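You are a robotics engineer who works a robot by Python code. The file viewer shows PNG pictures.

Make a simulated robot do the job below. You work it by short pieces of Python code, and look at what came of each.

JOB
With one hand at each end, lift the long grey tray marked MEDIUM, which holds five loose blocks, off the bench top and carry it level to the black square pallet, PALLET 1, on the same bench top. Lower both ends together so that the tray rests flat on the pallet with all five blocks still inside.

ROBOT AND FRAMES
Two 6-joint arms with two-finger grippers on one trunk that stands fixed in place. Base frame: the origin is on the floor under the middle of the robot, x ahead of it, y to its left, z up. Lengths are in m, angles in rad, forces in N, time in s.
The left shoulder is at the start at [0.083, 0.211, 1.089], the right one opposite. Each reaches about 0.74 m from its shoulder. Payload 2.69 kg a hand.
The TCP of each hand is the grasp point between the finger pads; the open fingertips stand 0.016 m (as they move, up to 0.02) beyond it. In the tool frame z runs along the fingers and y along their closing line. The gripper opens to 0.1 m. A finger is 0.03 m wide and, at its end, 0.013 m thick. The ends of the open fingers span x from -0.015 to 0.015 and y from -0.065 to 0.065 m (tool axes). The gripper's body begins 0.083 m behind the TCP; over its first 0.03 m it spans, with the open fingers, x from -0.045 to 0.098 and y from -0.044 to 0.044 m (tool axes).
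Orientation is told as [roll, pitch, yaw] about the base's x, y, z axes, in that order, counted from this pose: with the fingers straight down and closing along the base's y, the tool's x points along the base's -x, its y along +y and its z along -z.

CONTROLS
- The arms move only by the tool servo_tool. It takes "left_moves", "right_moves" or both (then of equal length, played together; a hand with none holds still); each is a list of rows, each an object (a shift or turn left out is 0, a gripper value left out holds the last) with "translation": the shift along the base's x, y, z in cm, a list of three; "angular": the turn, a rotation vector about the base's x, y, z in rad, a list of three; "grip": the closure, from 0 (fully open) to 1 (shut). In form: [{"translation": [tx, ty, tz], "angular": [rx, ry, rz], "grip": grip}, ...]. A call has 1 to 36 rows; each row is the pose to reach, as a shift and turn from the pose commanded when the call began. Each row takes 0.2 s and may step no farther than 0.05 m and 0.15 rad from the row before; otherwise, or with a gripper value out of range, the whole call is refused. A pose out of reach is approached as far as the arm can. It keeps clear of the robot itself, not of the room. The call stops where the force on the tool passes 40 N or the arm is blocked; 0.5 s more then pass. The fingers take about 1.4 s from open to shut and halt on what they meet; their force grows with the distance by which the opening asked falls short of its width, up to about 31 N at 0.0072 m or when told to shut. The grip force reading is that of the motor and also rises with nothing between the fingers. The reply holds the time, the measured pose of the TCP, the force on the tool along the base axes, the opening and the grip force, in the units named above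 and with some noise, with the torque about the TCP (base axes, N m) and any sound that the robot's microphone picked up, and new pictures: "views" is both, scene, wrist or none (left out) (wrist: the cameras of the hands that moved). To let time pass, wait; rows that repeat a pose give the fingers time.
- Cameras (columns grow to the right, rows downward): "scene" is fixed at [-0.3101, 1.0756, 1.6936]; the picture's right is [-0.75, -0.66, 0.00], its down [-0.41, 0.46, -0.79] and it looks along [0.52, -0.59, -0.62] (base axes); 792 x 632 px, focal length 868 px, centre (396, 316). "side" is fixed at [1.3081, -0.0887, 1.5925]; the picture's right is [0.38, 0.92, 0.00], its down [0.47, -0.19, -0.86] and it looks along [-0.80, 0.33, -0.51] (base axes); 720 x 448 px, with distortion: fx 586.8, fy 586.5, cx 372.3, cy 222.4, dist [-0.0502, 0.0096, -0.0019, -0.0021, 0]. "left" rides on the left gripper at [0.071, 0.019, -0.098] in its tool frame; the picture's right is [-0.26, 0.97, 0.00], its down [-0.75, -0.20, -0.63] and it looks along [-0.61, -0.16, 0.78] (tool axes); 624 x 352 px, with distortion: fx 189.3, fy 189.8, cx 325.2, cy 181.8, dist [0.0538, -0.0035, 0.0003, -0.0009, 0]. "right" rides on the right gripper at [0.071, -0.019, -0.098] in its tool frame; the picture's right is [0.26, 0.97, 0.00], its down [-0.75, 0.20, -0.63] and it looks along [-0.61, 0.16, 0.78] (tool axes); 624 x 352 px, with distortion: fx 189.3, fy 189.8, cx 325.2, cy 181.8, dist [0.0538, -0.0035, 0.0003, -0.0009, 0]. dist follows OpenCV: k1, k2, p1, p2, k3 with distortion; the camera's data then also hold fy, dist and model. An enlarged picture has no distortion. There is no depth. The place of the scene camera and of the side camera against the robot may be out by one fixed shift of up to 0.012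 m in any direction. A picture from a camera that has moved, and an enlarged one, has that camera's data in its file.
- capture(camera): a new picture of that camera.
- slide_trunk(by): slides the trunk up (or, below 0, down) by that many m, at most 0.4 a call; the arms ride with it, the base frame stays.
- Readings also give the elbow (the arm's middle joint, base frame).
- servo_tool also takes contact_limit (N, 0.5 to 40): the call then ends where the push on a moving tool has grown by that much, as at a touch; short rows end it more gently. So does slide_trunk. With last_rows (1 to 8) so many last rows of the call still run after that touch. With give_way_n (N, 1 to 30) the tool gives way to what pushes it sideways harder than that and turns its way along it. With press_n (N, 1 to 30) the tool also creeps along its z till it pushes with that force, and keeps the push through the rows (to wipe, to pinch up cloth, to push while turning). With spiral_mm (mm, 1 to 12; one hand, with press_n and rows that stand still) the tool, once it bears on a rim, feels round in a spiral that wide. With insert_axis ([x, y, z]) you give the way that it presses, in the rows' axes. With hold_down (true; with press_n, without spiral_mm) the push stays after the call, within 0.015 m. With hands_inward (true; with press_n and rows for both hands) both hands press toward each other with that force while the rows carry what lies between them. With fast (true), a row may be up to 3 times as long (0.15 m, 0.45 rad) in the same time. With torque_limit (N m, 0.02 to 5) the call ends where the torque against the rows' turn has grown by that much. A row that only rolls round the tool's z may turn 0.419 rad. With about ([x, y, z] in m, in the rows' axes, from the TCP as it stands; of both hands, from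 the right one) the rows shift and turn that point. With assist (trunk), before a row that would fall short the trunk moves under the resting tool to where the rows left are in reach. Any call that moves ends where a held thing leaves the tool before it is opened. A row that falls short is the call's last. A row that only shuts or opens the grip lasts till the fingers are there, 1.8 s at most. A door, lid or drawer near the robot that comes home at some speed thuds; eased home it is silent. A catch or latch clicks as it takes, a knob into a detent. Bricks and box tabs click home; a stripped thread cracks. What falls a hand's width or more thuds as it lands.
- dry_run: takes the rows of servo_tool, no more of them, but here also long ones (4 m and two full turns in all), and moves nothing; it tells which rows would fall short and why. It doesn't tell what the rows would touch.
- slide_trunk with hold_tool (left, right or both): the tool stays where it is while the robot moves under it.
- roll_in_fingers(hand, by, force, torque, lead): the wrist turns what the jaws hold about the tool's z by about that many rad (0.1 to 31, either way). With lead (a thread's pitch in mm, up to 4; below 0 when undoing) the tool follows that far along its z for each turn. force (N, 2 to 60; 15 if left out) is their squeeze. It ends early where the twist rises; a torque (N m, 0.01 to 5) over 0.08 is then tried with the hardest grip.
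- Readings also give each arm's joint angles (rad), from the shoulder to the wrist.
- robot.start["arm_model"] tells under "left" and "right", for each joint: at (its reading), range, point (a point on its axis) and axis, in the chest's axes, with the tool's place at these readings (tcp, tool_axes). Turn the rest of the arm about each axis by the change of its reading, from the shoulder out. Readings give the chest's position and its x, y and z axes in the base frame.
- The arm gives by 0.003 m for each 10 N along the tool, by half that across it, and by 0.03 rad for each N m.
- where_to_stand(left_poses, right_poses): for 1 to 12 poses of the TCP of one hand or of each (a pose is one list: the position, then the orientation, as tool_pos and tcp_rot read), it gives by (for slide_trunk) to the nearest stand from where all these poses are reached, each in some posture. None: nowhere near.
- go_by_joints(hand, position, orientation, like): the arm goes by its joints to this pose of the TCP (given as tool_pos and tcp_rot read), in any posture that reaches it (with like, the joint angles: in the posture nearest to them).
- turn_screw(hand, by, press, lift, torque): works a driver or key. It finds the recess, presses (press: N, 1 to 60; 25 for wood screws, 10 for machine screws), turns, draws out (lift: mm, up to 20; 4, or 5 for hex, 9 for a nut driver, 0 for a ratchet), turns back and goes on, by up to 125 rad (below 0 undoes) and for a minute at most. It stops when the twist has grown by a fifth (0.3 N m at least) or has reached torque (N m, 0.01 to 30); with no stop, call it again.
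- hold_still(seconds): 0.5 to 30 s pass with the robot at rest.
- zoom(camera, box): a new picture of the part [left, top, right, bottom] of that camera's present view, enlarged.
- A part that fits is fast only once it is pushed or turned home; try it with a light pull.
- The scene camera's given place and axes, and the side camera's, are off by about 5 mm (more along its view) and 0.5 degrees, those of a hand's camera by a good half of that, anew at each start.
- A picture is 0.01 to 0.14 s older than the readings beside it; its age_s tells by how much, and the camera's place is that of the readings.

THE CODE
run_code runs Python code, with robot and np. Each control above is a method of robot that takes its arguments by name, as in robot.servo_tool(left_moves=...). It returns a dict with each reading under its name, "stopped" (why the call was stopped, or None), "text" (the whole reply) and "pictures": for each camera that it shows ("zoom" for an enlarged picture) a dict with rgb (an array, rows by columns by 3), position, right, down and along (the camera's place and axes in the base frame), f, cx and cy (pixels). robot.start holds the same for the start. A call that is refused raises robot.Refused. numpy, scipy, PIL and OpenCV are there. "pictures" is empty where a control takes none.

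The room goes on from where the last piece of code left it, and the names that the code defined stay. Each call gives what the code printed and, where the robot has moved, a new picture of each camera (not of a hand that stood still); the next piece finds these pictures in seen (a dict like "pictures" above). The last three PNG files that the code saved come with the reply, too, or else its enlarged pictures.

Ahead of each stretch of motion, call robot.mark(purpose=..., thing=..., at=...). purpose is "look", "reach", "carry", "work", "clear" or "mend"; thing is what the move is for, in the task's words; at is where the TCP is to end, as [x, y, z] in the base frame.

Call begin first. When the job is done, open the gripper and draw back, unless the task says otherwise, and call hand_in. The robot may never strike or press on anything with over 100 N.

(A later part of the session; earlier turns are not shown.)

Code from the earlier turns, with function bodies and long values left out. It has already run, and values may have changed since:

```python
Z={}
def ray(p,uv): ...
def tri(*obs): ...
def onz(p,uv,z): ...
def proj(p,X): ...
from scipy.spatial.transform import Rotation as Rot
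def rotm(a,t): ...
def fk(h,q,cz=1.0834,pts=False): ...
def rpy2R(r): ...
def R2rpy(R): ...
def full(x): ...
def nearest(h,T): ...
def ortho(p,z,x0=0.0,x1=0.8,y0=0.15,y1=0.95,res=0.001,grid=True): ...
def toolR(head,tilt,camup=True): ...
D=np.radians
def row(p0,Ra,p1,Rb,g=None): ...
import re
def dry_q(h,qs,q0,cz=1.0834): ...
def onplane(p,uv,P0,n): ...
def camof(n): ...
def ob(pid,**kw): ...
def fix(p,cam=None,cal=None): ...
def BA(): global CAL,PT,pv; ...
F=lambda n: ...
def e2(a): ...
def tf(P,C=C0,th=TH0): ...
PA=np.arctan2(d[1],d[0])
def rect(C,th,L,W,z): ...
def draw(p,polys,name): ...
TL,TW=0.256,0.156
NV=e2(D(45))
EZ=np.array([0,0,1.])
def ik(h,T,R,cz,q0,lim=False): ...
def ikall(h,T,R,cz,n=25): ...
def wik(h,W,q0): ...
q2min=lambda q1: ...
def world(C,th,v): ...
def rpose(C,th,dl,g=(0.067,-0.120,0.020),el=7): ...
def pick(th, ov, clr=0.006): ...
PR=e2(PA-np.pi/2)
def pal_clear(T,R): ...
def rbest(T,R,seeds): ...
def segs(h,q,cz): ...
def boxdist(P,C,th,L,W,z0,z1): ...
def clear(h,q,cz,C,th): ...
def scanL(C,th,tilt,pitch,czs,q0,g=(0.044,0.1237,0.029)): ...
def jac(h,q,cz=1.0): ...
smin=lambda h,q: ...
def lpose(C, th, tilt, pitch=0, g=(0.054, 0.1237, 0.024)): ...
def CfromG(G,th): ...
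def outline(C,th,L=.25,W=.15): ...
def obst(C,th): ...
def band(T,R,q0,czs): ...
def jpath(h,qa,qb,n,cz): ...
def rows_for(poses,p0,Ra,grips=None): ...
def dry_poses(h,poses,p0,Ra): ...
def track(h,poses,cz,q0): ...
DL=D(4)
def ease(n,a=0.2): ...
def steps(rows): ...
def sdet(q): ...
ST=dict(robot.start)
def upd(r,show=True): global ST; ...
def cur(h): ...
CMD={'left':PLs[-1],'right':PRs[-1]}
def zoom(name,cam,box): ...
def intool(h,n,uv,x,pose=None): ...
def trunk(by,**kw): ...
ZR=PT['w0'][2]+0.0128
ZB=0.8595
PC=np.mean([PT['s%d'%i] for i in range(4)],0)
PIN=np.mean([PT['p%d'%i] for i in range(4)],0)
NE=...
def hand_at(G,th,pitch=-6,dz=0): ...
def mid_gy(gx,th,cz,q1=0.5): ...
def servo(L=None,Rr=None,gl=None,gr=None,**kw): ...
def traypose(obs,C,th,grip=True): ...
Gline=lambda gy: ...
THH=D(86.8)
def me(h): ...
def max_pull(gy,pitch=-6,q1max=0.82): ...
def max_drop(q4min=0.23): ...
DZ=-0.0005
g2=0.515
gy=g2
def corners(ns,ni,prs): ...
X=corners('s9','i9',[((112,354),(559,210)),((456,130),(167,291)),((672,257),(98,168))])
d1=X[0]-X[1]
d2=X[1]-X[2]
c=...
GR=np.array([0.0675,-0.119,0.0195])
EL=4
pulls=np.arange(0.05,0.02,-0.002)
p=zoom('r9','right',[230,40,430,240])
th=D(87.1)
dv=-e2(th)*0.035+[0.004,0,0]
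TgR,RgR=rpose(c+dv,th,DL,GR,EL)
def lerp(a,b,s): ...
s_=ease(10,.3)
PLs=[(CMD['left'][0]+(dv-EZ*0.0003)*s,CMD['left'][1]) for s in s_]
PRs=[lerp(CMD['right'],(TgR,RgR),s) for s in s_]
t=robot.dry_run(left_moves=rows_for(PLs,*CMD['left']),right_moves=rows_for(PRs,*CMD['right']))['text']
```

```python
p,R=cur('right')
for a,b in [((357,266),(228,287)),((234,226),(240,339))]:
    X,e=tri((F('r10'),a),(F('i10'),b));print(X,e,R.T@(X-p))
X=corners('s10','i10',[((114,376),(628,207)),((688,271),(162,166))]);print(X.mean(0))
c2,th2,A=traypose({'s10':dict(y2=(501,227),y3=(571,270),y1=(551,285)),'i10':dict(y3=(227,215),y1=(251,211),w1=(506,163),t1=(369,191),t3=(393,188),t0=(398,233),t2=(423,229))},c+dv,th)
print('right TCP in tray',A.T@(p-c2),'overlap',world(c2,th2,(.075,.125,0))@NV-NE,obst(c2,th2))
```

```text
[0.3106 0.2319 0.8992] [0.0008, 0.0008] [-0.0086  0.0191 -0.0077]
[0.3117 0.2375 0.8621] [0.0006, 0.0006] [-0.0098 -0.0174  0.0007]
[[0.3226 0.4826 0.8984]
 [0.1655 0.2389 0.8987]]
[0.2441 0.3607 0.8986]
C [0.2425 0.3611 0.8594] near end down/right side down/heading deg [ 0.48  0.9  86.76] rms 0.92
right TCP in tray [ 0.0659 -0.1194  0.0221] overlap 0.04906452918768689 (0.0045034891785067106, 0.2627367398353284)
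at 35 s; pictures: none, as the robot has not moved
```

```python
upd(robot.servo_tool(right_moves=[{'grip':0.58},{'grip':1.0}]))
zoom('r11','right',[230,80,430,240]);zoom('s11','scene',[310,255,550,475]);zoom('i11','side',[285,175,455,295])
```

```text
time: 36.4
left_tool_pos: [0.2963, 0.4801, 0.8925]
left_tcp_rot: [-0.102, 0.883, 3.09]
left_ft_force: [-0.2, 0.6, 3.6]
left_mean force: [-0.34, 0.51, 3.28]
left_moment: [-0.01, -0.14, -0.05]
left_finger_gap: 0.0027
left_gripper_force: 27.7
left_joint angles: [0.778, 2.236, 0.0, 1.019, -1.089, 1.723, -0.3]
left_elbow: [0.0301, 0.4381, 0.8107]
right_tool_pos: [0.3016, 0.2375, 0.8798]
right_tcp_rot: [1.501, -0.001, 0.022]
right_ft_force: [0.5, -0.4, 1.2]
right_mean force: [0.04, 0.11, 0.12]
right_moment: [-0.03, -0.13, -0.01]
right_finger_gap: 0.0398
right_gripper_force: 30.8
right_joint angles: [1.702, -0.18, 0.0, 1.419, -2.021, 1.271, -1.583]
right_elbow: [0.3357, -0.0585, 0.6777]
right joints allow a turn about the tool's z of: [4.538, -1.396]
trunk travel left (down, up): [-0.197, 0.743]
chest position: [-0.0001, -0.0011, 0.6379]
chest axes: [[1.0, -0.0001, 0.0003], [0.0001, 1.0, 0.0002], [-0.0003, -0.0002, 1.0]]
left model err [ 0.0012 -0.0012 -0.0011] [0.0007 0.0025 0.0024]
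right model err [ 0.0009  0.0005 -0.0013] [-0.      0.0012  0.0011]
at 36 s; pictures: scene, right, side, r11.png, s11.png, i11.png
```

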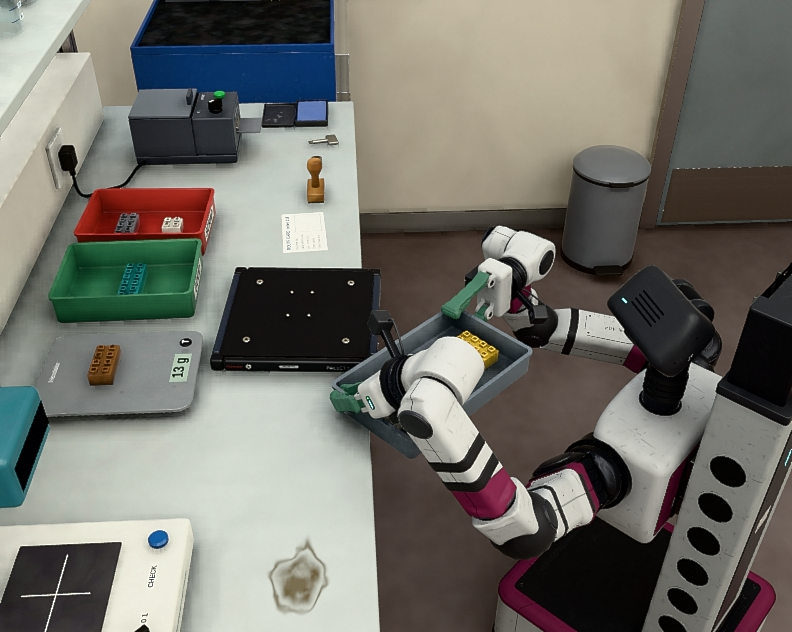

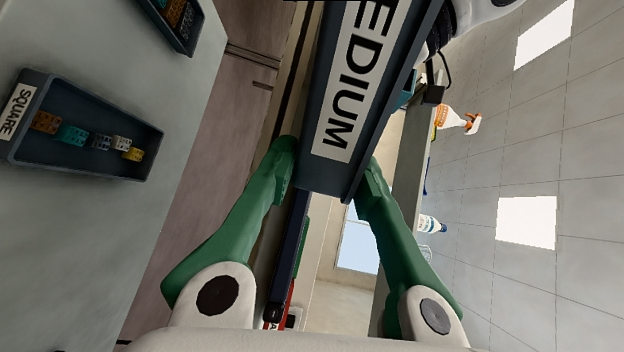

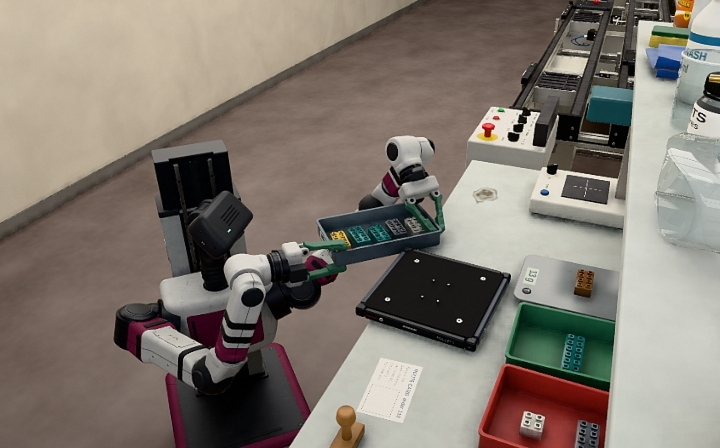

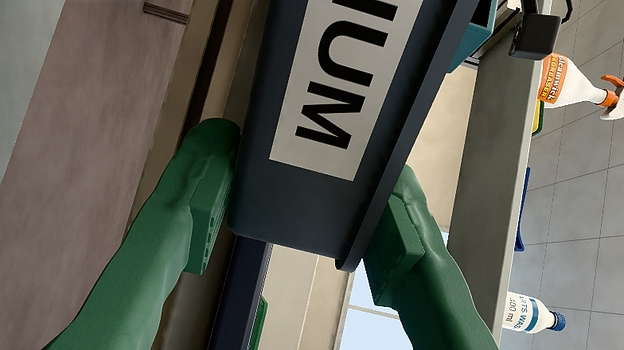

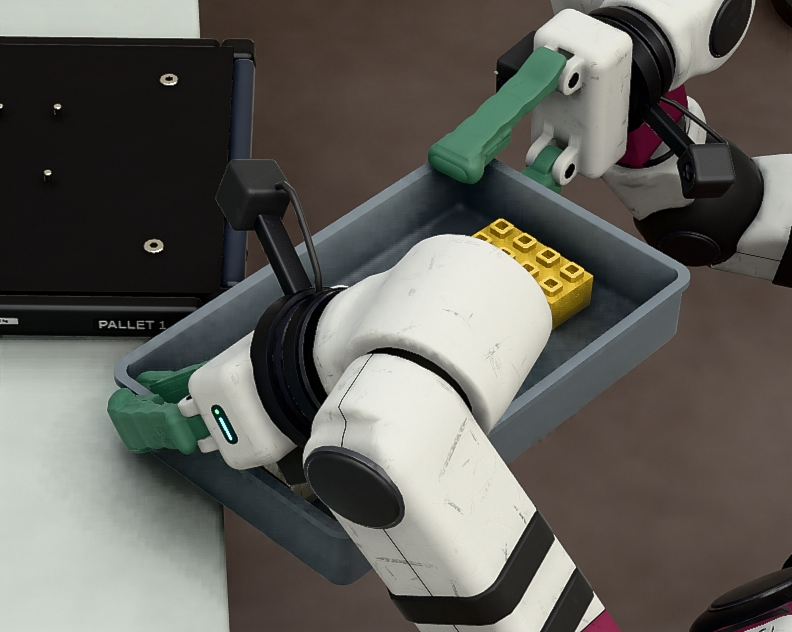

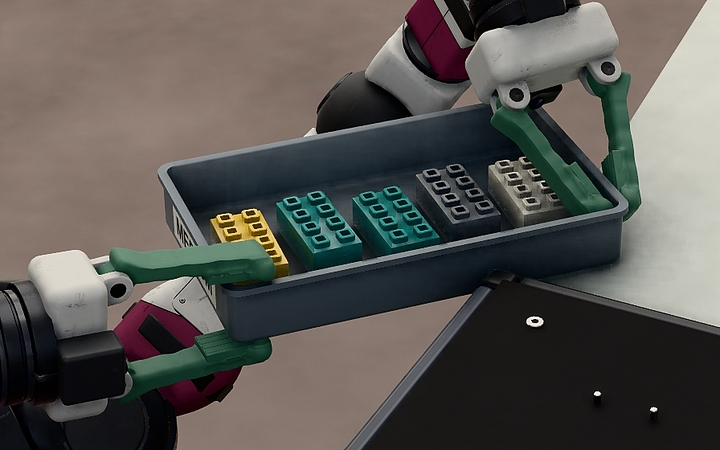

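```python
TC=np.array([0.2425,0.3605,ZB+0.0003]);TTH=D(86.8)
def Rz(a): return rotm(EZ,a)
def setrel():
    global REL
    REL={h:(Rz(-TTH)@(CMD[h][0]-TC),Rz(-TTH)@CMD[h][1]) for h in CMD}
def hp(h,C,th): return C+Rz(th)@REL[h][0],Rz(th)@REL[h][1]
setrel();cz=ST['chest position'][2]
for thf in (79,82,85):
  for sh in (0.021,0.024):
    C=np.r_[(PC+sh*PR-0.002*e2(PA))[:2],0.8875]
    print(thf,sh,'finger',round(pal_clear(*hp('right',C,D(thf))),4))
    for czf in (0.84,0.86,0.88):
        o=[]
        for dz in (0.02,0):
            ql,el=ik('left',*hp('left',C+EZ*dz,D(thf)),czf,np.array([-.7,2.5,0,1.1,.3,.7,-1.]));qr,er=ik('right',*hp('right',C+EZ*dz,D(thf)),czf,np.array([1.5,-.13,0,.5,-1.7,1.,-2.7]))
            o.append((round(ql[1],3),round(qr[1]-q2min(qr[0]),3),round(qr[3],2),round(qr[6],2),round(el+er,4)))
        print('   ',czf,o)
```

```text
79 0.021 finger 0.0029
    0.84 [(2.545, 0.105, 0.58, -2.63, 0.0), (2.523, 0.099, 0.62, -2.66, 0.0)]
    0.86 [(2.523, 0.099, 0.62, -2.66, 0.0), (2.504, 0.093, 0.64, -2.69, 0.0)]
    0.88 [(2.504, 0.093, 0.64, -2.69, 0.0), (2.489, 0.087, 0.65, -2.72, 0.0)]
79 0.024 finger 0.0059
    0.84 [(2.553, 0.11, 0.57, -2.64, 0.0), (2.531, 0.104, 0.61, -2.66, 0.0)]
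    0.86 [(2.531, 0.104, 0.61, -2.66, 0.0), (2.512, 0.098, 0.63, -2.69, 0.0)]
    0.88 [(2.512, 0.098, 0.63, -2.69, 0.0), (2.497, 0.092, 0.64, -2.73, 0.0)]
82 0.021 finger 0.0053
    0.84 [(2.525, 0.091, 0.34, -2.82, 0.0), (2.502, 0.089, 0.39, -2.83, 0.0)]
    0.86 [(2.502, 0.089, 0.39, -2.83, 0.0), (2.481, 0.085, 0.42, -2.85, 0.0)]
    0.88 [(2.481, 0.085, 0.42, -2.85, 0.0), (2.465, 0.08, 0.44, -2.88, 0.0)]
82 0.024 finger 0.0083
    0.84 [(2.533, 0.094, 0.33, -2.83, 0.0), (2.51, 0.094, 0.38, -2.84, 0.0)]
    0.86 [(2.51, 0.094, 0.38, -2.84, 0.0), (2.49, 0.09, 0.41, -2.86, 0.0)]
    0.88 [(2.49, 0.09, 0.41, -2.86, 0.0), (2.474, 0.085, 0.43, -2.89, 0.0)]
85 0.021 finger 0.0074
    0.84 [(2.507, 0.015, -0.03, -3.08, 0.0059), (2.482, 0.02, -0.03, -3.12, 0.0037)]
    0.86 [(2.482, 0.02, -0.03, -3.12, 0.0037), (2.461, 0.025, -0.03, -3.16, 0.0021)]
    0.88 [(2.461, 0.025, -0.03, -3.16, 0.0021), (2.443, 0.027, -0.03, -3.2, 0.0012)]
85 0.024 finger 0.0104
    0.84 [(2.515, 0.021, -0.03, -3.08, 0.0065), (2.491, 0.026, -0.03, -3.12, 0.0043)]
    0.86 [(2.491, 0.026, -0.03, -3.12, 0.0043), (2.47, 0.03, -0.03, -3.16, 0.0027)]
    0.88 [(2.47, 0.03, -0.03, -3.16, 0.0027), (2.453, 0.032, -0.03, -3.2, 0.0018)]
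at 36 s; pictures: none, as the robot has not moved
```

```python
THF=D(81);CF=np.r_[(PC+0.023*PR-0.002*e2(PA))[:2],0.8875];LIFT=0.212
def carry_path(A,tha,n=26):
    out=[]
    for s in ease(n,.3):
        sx=1-(1-s)**1.35;sz=s**1.35
        out.append((A+(CF+EZ*0.02-A)*np.array([sx,sx,sz]),tha+(THF-tha)*sx))
    return out
path=carry_path(TC+EZ*LIFT,TTH)+[(CF,THF),(CF-EZ*0.008,THF)]
t=robot.dry_run(**{h+'_moves':rows_for([hp(h,C-EZ*LIFT,a) for C,a in path],*CMD[h]) for h in CMD})['text'];print(t)
assert 'every row' in t
robot.mark(purpose='carry',thing='long grey tray marked MEDIUM, to PALLET 1',at=[float(v) for v in hp('right',CF,THF)[0]])
z0=ST['chest position'][2];trunk(LIFT);TC=TC+EZ*(ST['chest position'][2]-z0)
zoom('r12','right',[230,80,430,240]);zoom('s12','scene',[300,140,580,400]);zoom('i12','side',[290,75,460,195])
```

```text
every row is in reach
time: 39.5
left_tool_pos: [0.2975, 0.4812, 1.1009]
left_tcp_rot: [-0.101, 0.873, 3.096]
left_ft_force: [0.4, -1.3, -0.2]
left_moment: [-0.09, 0.08, -0.02]
left_finger_gap: 0.0034
left_gripper_force: 28.0
left_joint angles: [0.771, 2.236, 0.0, 1.016, -1.087, 1.728, -0.302]
left_elbow: [0.0343, 0.4398, 1.021]
right_tool_pos: [0.3024, 0.2403, 1.0896]
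right_tcp_rot: [1.497, -0.004, 0.02]
right_ft_force: [-0.5, 1.9, -1.7]
right_moment: [-0.15, -0.23, 0.1]
right_finger_gap: 0.0391
right_gripper_force: 31.0
right_joint angles: [1.702, -0.18, 0.0, 1.421, -2.026, 1.274, -1.583]
right_elbow: [0.3389, -0.0628, 0.8864]
trunk travel left (down, up): [-0.409, 0.531]
chest position: [-0.0009, 0.0002, 0.8502]
chest axes: [[1.0, 0.0, -0.0005], [0.0, 1.0, -0.0007], [0.0005, 0.0007, 1.0]]
left model err [ 0.0002 -0.0019  0.001 ] [-0.0016  0.002  -0.003 ]
right model err [ 0.0006 -0.0022  0.0007] [ 0.0018  0.0008 -0.0009]
at 40 s; pictures: scene, right, left, side, r12.png, s12.png, i12.png
```

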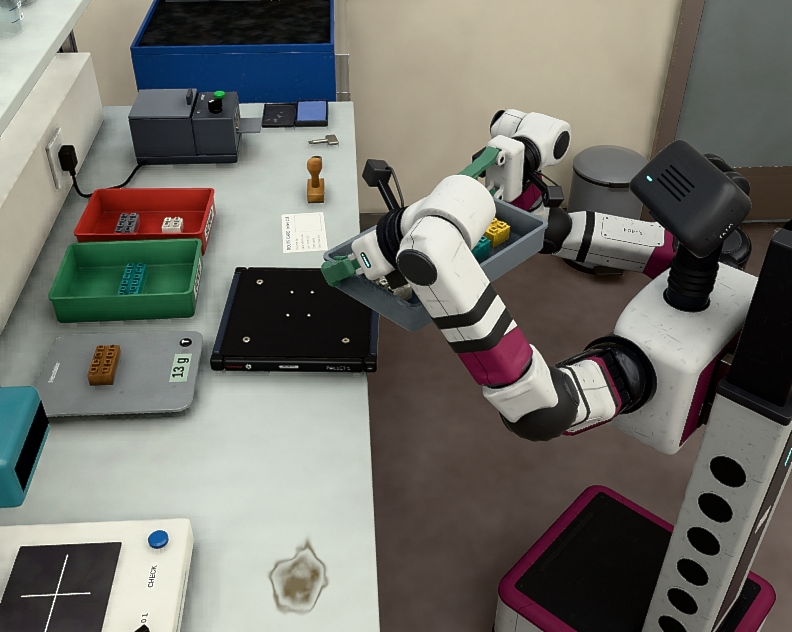

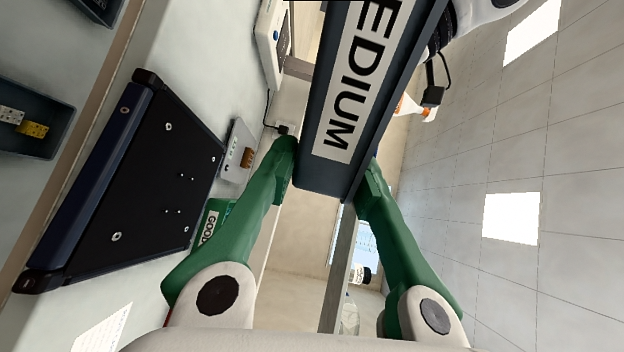

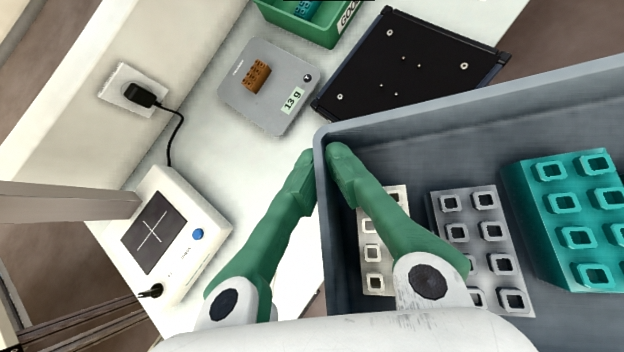

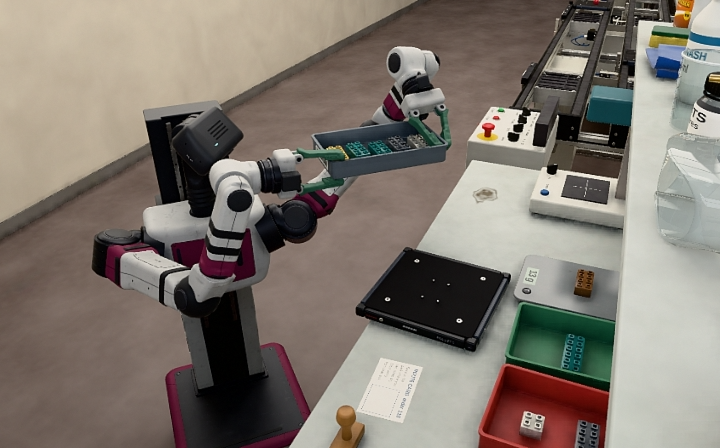

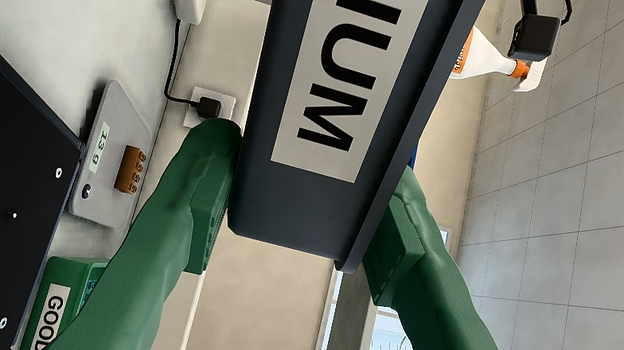

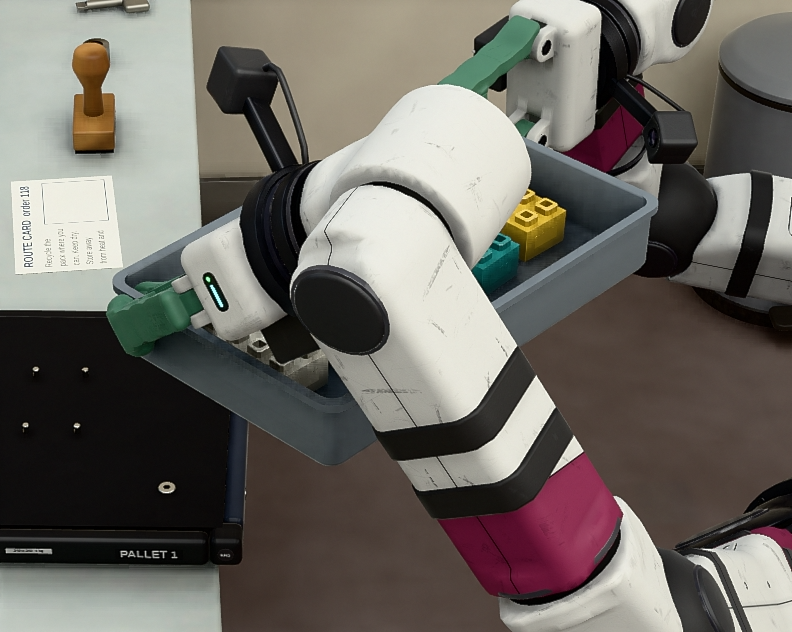

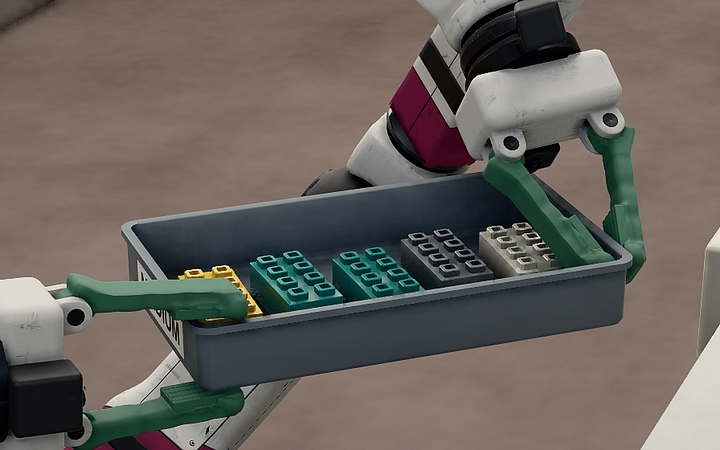

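```python
setrel()
path=carry_path(TC,TTH)
servo(L=[hp('left',*a) for a in path],Rr=[hp('right',*a) for a in path]);TC,TTH=path[-1]
zoom('r13','right',[190,60,430,280]);zoom('s13','scene',[180,180,440,400]);zoom('i13','side',[335,215,535,365])
```

```text
time: 45.7
left_tool_pos: [0.5731, 0.4749, 0.9379]
left_tcp_rot: [-0.098, 0.871, 2.989]
left_ft_force: [1.0, -1.6, -1.1]
left_moment: [-0.14, 0.28, 0.08]
left_finger_gap: 0.0034
left_gripper_force: 27.5
left_joint angles: [-0.656, 2.531, 0.0, 0.998, 0.173, 0.752, -0.913]
left_elbow: [0.1896, 0.3907, 1.0395]
right_tool_pos: [0.5533, 0.2347, 0.9272]
right_tcp_rot: [1.504, -0.001, -0.084]
right_ft_force: [-0.9, 0.5, -1.6]
right_moment: [-0.01, -0.44, 0.06]
right_finger_gap: 0.0389
right_gripper_force: 31.1
right_joint angles: [1.532, -0.134, 0.0, 0.454, -1.569, 1.012, -2.766]
right_elbow: [0.3521, -0.0838, 0.848]
left joints allow a turn about the tool's z of: [2.094, -3.84]
right joints allow a turn about the tool's z of: [5.76, -0.175]
trunk travel left (down, up): [-0.409, 0.531]
chest position: [-0.0008, 0.0, 0.8502]
chest axes: [[1.0, 0.0, -0.0005], [0.0, 1.0, -0.0004], [0.0005, 0.0004, 1.0]]
left model err [ 0.0001 -0.0018  0.0006] [ 0.0028 -0.0022 -0.0009]
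right model err [ 0.0006 -0.002   0.0003] [ 0.0008 -0.001  -0.0003]
left reading-aim [ 0.0015  0.0006 -0.0004] [-0.004   0.0023 -0.0007]
right reading-aim [-0.0002  0.0017  0.0005] [ 0.0029 -0.0012 -0.002 ]
at 46 s; pictures: scene, right, left, side, r13.png, s13.png, i13.png
```

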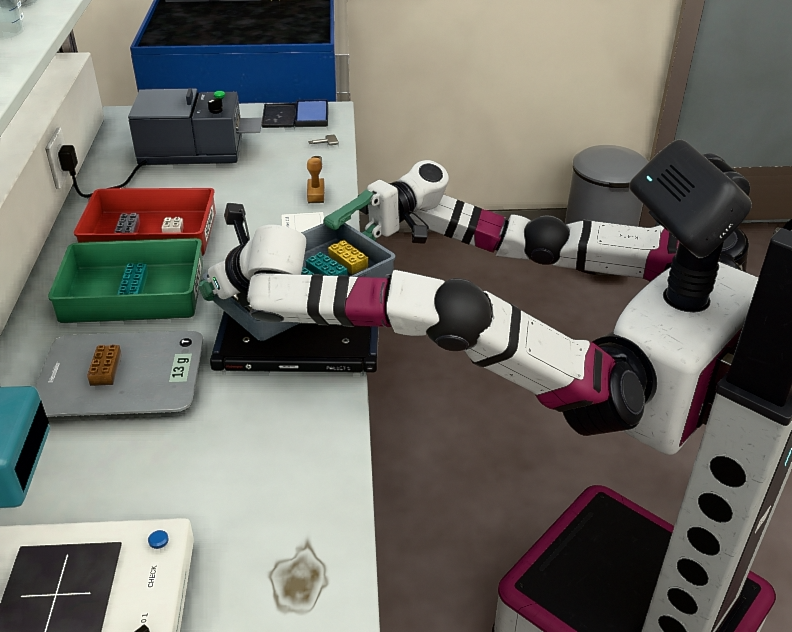

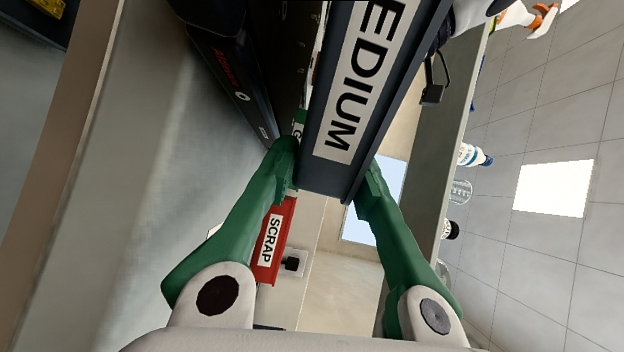

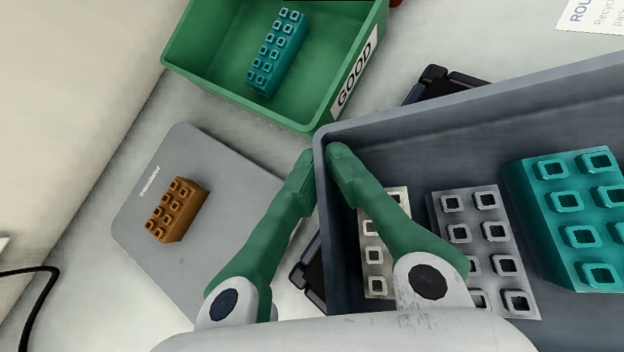

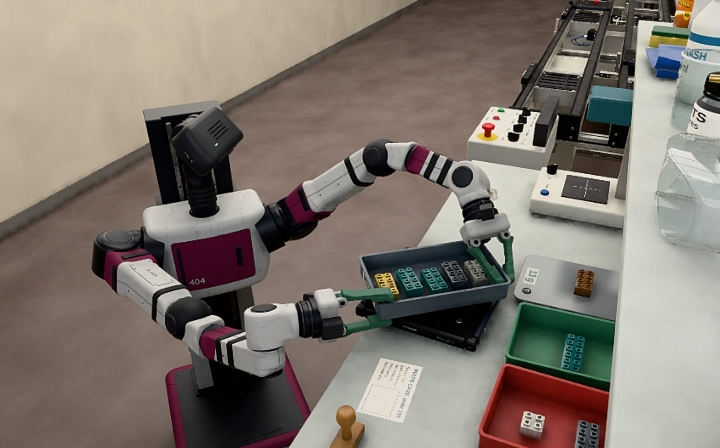

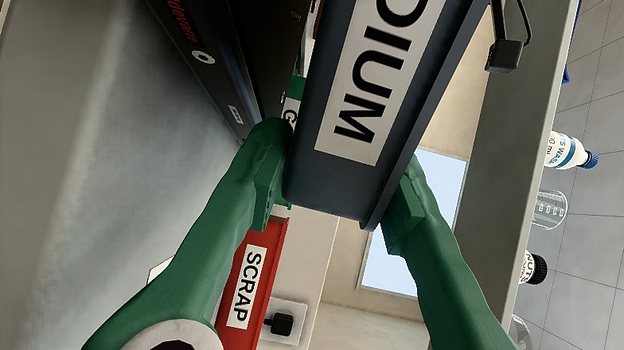

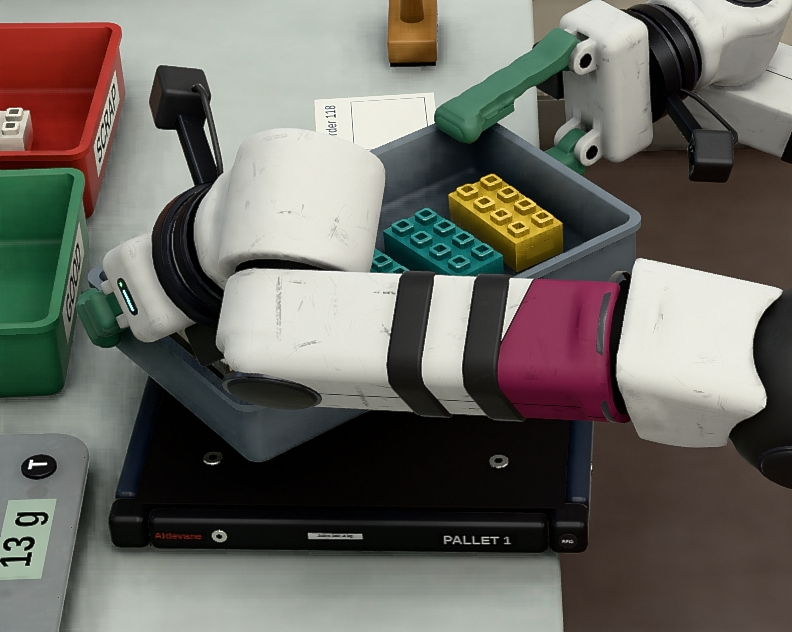

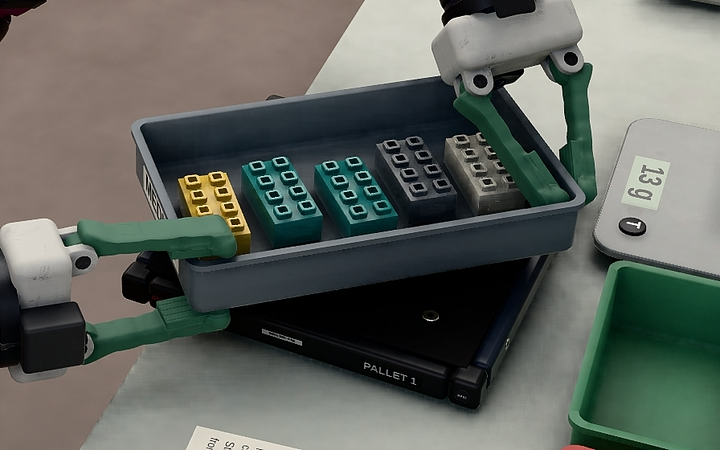

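```python
for k in seen: seen[k]['cam']=k;Z['C_'+k]=seen[k]
c3,th3,A=traypose({'s13':dict(y2=(490,180),y3=(544,218),y0=(467,190),y1=(521,229)),'i13':dict(y3=(194,180),y1=(217,177),w1=(459,139),t1=(329,164),t3=(353,161),t0=(353,213),t2=(377,208))},TC,TTH)
print('aim',TC,'over pins',(c3-PIN)@PR,(c3-PIN)@e2(PA),'finger',pal_clear(*cur('right')))
X=corners('s13','i13',[((90,274),(583,201)),((638,218),(133,123))]);print(X.mean(0))
print('near right rim',tri((F('r13'),(372,229)),(F('i13'),(190,263))))
X,e=tri((F('s13'),(61,335)),(F('i13'),(610,264)),(F('C_left'),(311,133)));print('bin corner',X,e,tf(X,c3,th3))
X,e=tri((F('r13'),(203,57)),(F('si_pal'),(156.5,296)));print('side screw',X,e,(X-PC)@PR)
zoom('r14','right',[255,0,375,120])
```

```text
C [0.5072 0.3596 0.9068] near end down/right side down/heading deg [ 0.16  1.79 81.5 ] rms 1.81
aim [0.5066 0.3615 0.9075] over pins 0.013957916694828747 -0.004659054228712213 finger 0.005088416213525793
[[0.6007 0.4725 0.9448]
 [0.4193 0.2469 0.9492]]
[0.51   0.3597 0.947 ]
near right rim (array([0.5646, 0.2251, 0.9477]), [0.0008, 0.0008])
bin corner [0.62   0.4847 0.905 ] [0.0024, 0.0008, 0.0023] [0.0931 0.1404 0.905 ]
side screw [0.5241 0.2471 0.8727] [0.0008, 0.0008] 0.12091553302461652
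at 46 s; pictures: r14.png
```

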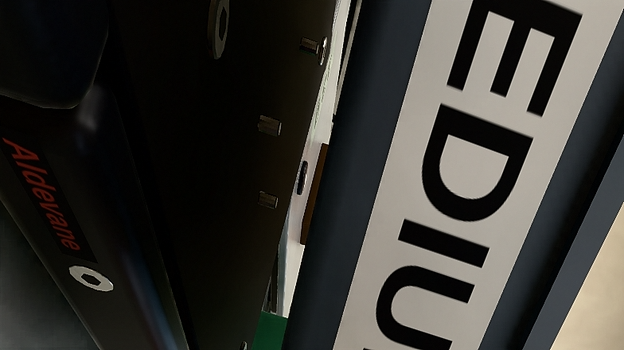

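```python
dzs=np.cumsum([.0015,.003,.004,.004,.003,.002,.0015]+[.001]*9)
f=np.clip(dzs/0.015,0,1)
PLs=[(CMD['left'][0]-EZ*(d-0.0012*k)+PR*0.001*k,CMD['left'][1]) for d,k in zip(dzs,f)]
PRs=[(CMD['right'][0]-EZ*d+PR*0.001*k,CMD['right'][1]) for d,k in zip(dzs,f)]
servo(L=PLs,Rr=PRs,contact_limit=3.0)
zoom('r15','right',[255,0,395,200]);zoom('s15','scene',[180,190,440,410]);zoom('i15','side',[335,225,535,375])
```

```text
time: 48.4
left_tool_pos: [0.5735, 0.4737, 0.9188]
left_tcp_rot: [-0.099, 0.876, 2.987]
left_ft_force: [0.2, 0.4, 0.8]
left_moment: [-0.13, 0.21, 0.08]
left_finger_gap: 0.0034
left_gripper_force: 27.2
left_joint angles: [-0.653, 2.512, 0.0, 1.084, 0.185, 0.67, -0.948]
left_elbow: [0.183, 0.3962, 1.0379]
right_tool_pos: [0.5543, 0.2333, 0.9072]
right_tcp_rot: [1.507, 0.003, -0.086]
right_ft_force: [0.1, 0.2, 0.8]
right_moment: [0.05, -0.27, -0.04]
right_finger_gap: 0.0389
right_gripper_force: 31.0
right_joint angles: [1.477, -0.148, 0.0, 0.483, -1.581, 1.009, -2.786]
right_elbow: [0.3501, -0.0876, 0.8353]
left joints allow a turn about the tool's z of: [1.92, -3.84]
right joints allow a turn about the tool's z of: [5.76, -0.175]
trunk travel left (down, up): [-0.408, 0.532]
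chest position: [-0.0012, -0.0001, 0.8502]
chest axes: [[1.0, 0.0, 0.0], [0.0, 1.0, -0.0002], [0.0, 0.0002, 1.0]]
stopped in row 11 (right hand): the force on the tool changed by as much as was asked; the commanded pose now lies on the row's line, as far along as the tool got
left model err [ 0.0004 -0.0012  0.0002] [0.0005 0.0008 0.0007]
right model err [ 0.0005 -0.0014  0.0006] [0.0001 0.0007 0.001 ]
left reading-aim [0.0012 0.0002 0.0073] [-0.0041 -0.0027 -0.0019]
right reading-aim [0.0002 0.0011 0.0085] [ 0.0062  0.0025 -0.004 ]
at 48 s; pictures: scene, right, left, side, r15.png, s15.png, i15.png
```

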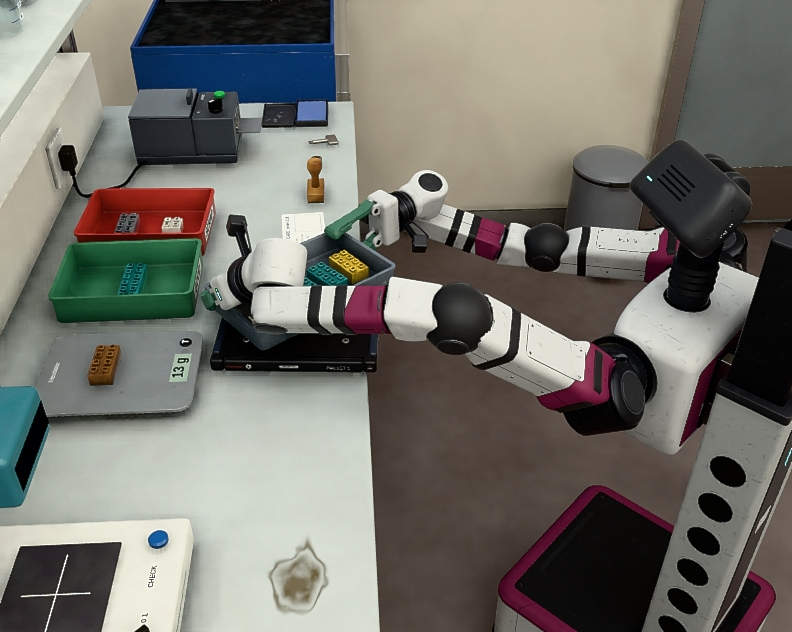

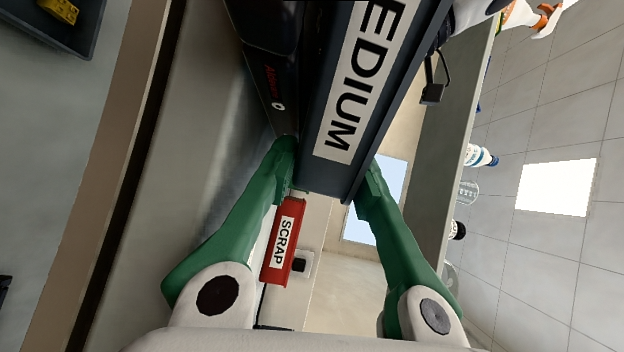

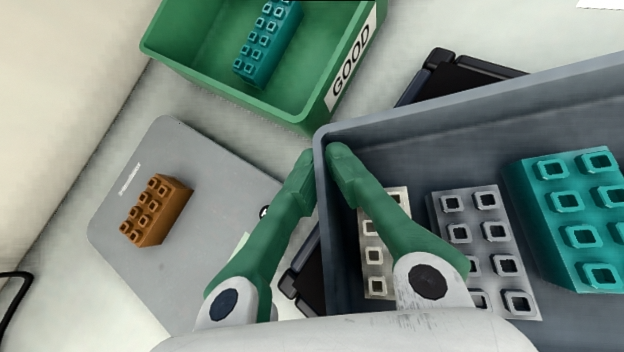

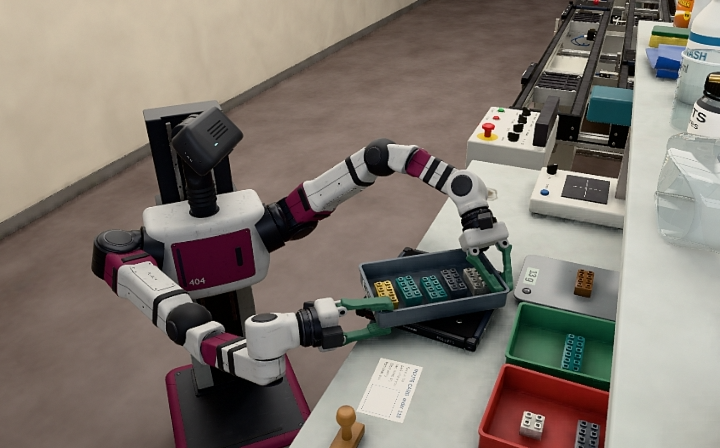

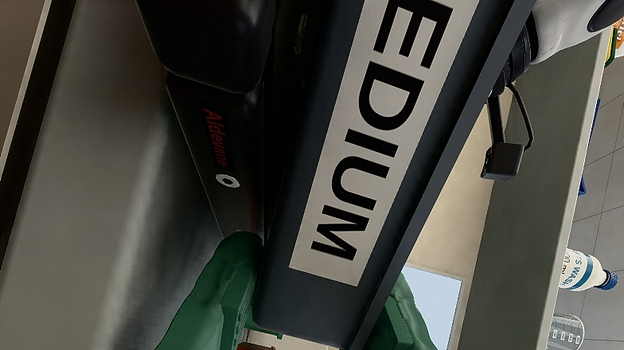

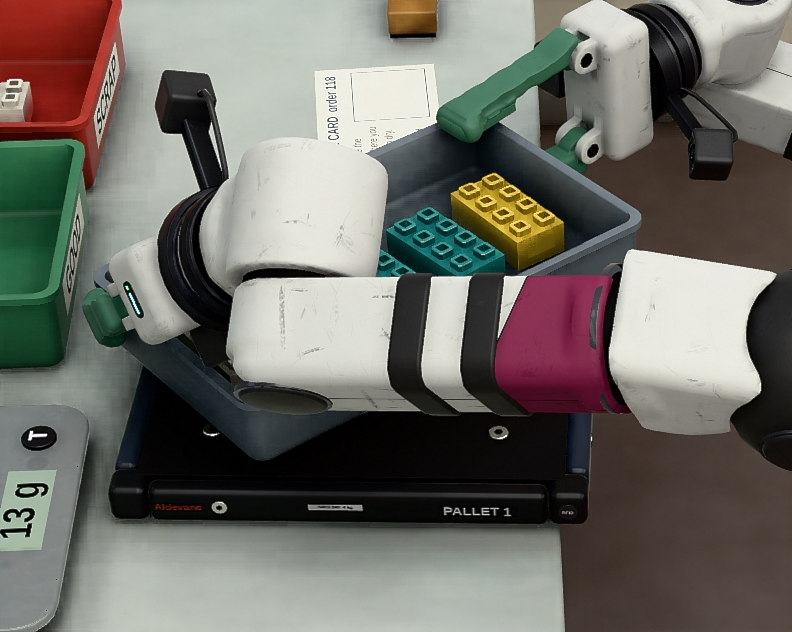

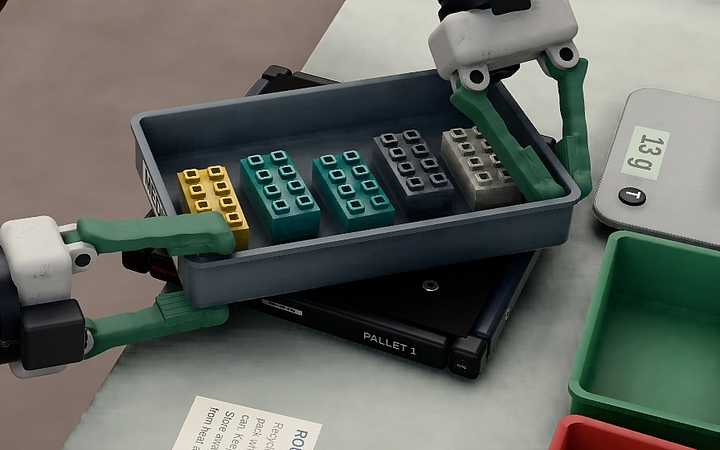

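```python
ex=e2(THF-np.pi/2);s_=ease(14,.3)
def outL(s): return CMD['left'][0]-ex*(0.13*(0.25*s+0.75*s*s))+EZ*0.10*(1.4*s-0.4*s*s),CMD['left'][1]
def outR(s): return CMD['right'][0]-e2(THF+DL-D(8))*0.12*s+np.array([-0.04,0,0.03])*s**3,CMD['right'][1]
PLs=[outL(s) for s in s_];PRs=[outR(s) for s in s_]
print(robot.dry_run(left_moves=rows_for(PLs,*CMD['left']),right_moves=rows_for(PRs,*CMD['right']))['text'],[round(pal_clear(*p),3) for p in PRs])
robot.mark(purpose='clear',thing='long grey tray marked MEDIUM',at=[float(v) for v in PRs[-1][0]])
upd(robot.servo_tool(left_moves=[{'grip':0.82}],right_moves=[{'grip':0.48}]))
zoom('r16','right',[240,0,400,220]);zoom('l16','left',[270,110,470,250]);zoom('i16','side',[335,225,535,375])
```

```text
every row is in reach [0.008, 0.01, 0.014, 0.02, 0.027, 0.033, 0.039, 0.044, 0.047, 0.05, 0.051, 0.052, 0.051, 0.054]
time: 49.9
left_tool_pos: [0.5735, 0.4734, 0.9185]
left_tcp_rot: [-0.1, 0.875, 2.987]
left_ft_force: [1.0, -0.2, 1.1]
left_mean force: [0.1, 0.28, 0.02]
left_moment: [0.01, -0.01, 0.0]
left_finger_gap: 0.018
left_gripper_force: 0.1
left_joint angles: [-0.656, 2.512, 0.0, 1.082, 0.19, 0.67, -0.951]
left_elbow: [0.1851, 0.3976, 1.0381]
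right_tool_pos: [0.5545, 0.2335, 0.9071]
right_tcp_rot: [1.502, -0.001, -0.084]
right_ft_force: [0.3, -0.5, 0.4]
right_mean force: [-0.07, -0.11, -0.22]
right_moment: [0.0, 0.02, -0.02]
right_finger_gap: 0.0515
right_gripper_force: 0.1
right_joint angles: [1.482, -0.147, 0.0, 0.478, -1.585, 1.012, -2.789]
right_elbow: [0.3494, -0.0852, 0.8356]
left joints allow a turn about the tool's z of: [1.92, -3.84]
right joints allow a turn about the tool's z of: [5.76, -0.175]
trunk travel left (down, up): [-0.408, 0.532]
chest position: [-0.001, -0.0001, 0.8502]
chest axes: [[1.0, 0.0, -0.0002], [0.0, 1.0, -0.0002], [0.0002, 0.0002, 1.0]]
left model err [ 0.0007 -0.0002  0.0003] [-0.0013 -0.001   0.0007]
right model err [ 0.0002 -0.0013  0.0006] [-0.0014 -0.001   0.0004]
at 50 s; pictures: scene, right, left, side, r16.png, l16.png, i16.png
```

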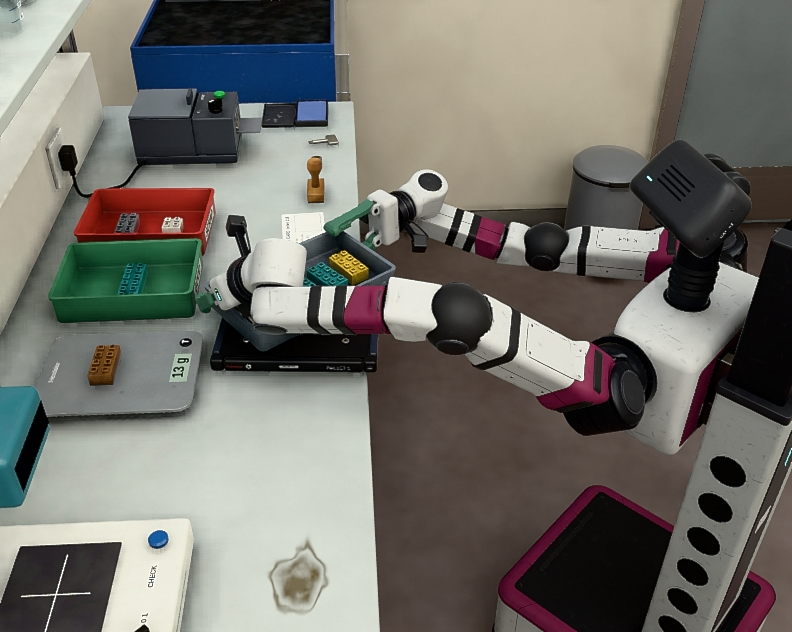

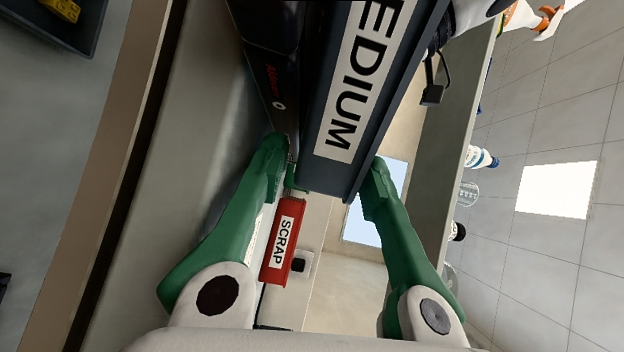

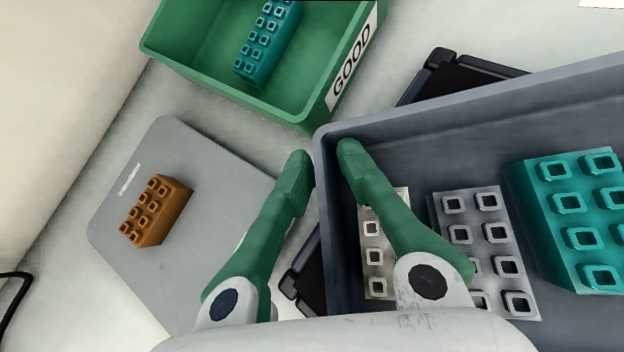

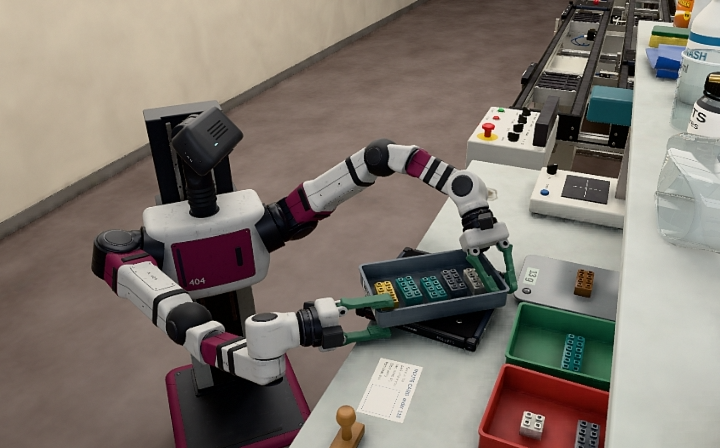

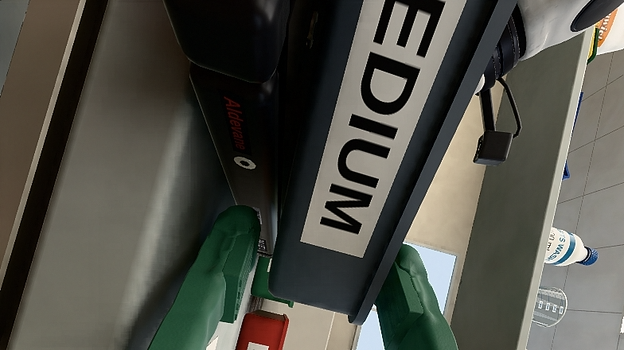

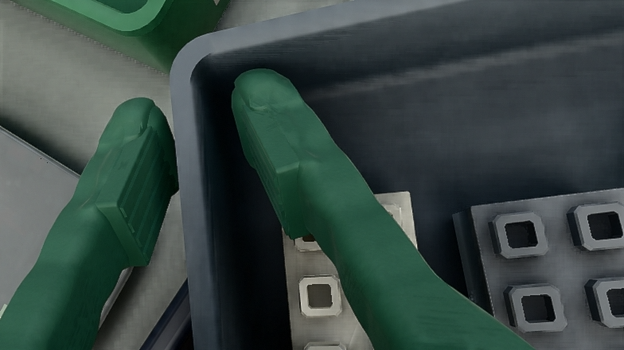

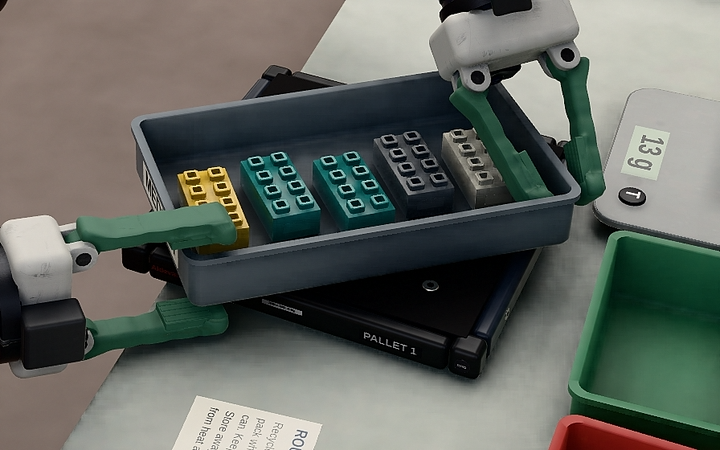

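```python
k=np.clip((s_-0.6)/0.4,0,1)
servo(L=PLs,Rr=PRs,gl=0.82-0.6*k,gr=0.48-0.28*k)
zoom('s17','scene',[180,200,440,410]);zoom('i17','side',[335,225,535,375]);zoom('l17','left',[290,40,624,290])
```

```text
time: 53.2
left_tool_pos: [0.4458, 0.4942, 1.0195]
left_tcp_rot: [-0.1, 0.876, 2.986]
left_ft_force: [0.8, -0.6, 0.0]
left_moment: [-0.01, 0.02, -0.03]
left_finger_gap: 0.0784
left_gripper_force: 0.0
left_joint angles: [0.106, 2.215, 0.0, 1.042, -0.67, 1.166, -0.531]
left_elbow: [0.0891, 0.4412, 1.0251]
right_tool_pos: [0.4871, 0.116, 0.9366]
right_tcp_rot: [1.503, 0.003, -0.08]
right_ft_force: [-0.4, 0.2, 0.4]
right_moment: [0.02, 0.02, -0.01]
right_finger_gap: 0.0792
right_gripper_force: 0.2
right_joint angles: [1.166, 0.045, 0.0, 1.328, -1.742, 1.278, -2.208]
right_elbow: [0.3524, -0.1679, 0.7585]
left joints allow a turn about the tool's z of: [2.443, -3.491]
right joints allow a turn about the tool's z of: [5.236, -0.698]
trunk travel left (down, up): [-0.408, 0.532]
chest position: [-0.0011, -0.0001, 0.8502]
chest axes: [[1.0, 0.0, -0.0001], [0.0, 1.0, -0.0002], [0.0001, 0.0002, 1.0]]
left model err [-0.0003 -0.0011 -0.001 ] [ 0.001  -0.0017  0.0003]
right model err [ 0.     -0.0005  0.0008] [-0.0008 -0.0013  0.0009]
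left reading-aim [0.0007 0.0002 0.0007] [ 0.0006 -0.0001 -0.0002]
right reading-aim [-0.0002 -0.0004 -0.0006] [-0.004   0.0003  0.006 ]
at 53 s; pictures: scene, right, left, side, s17.png, i17.png, l17.png
```

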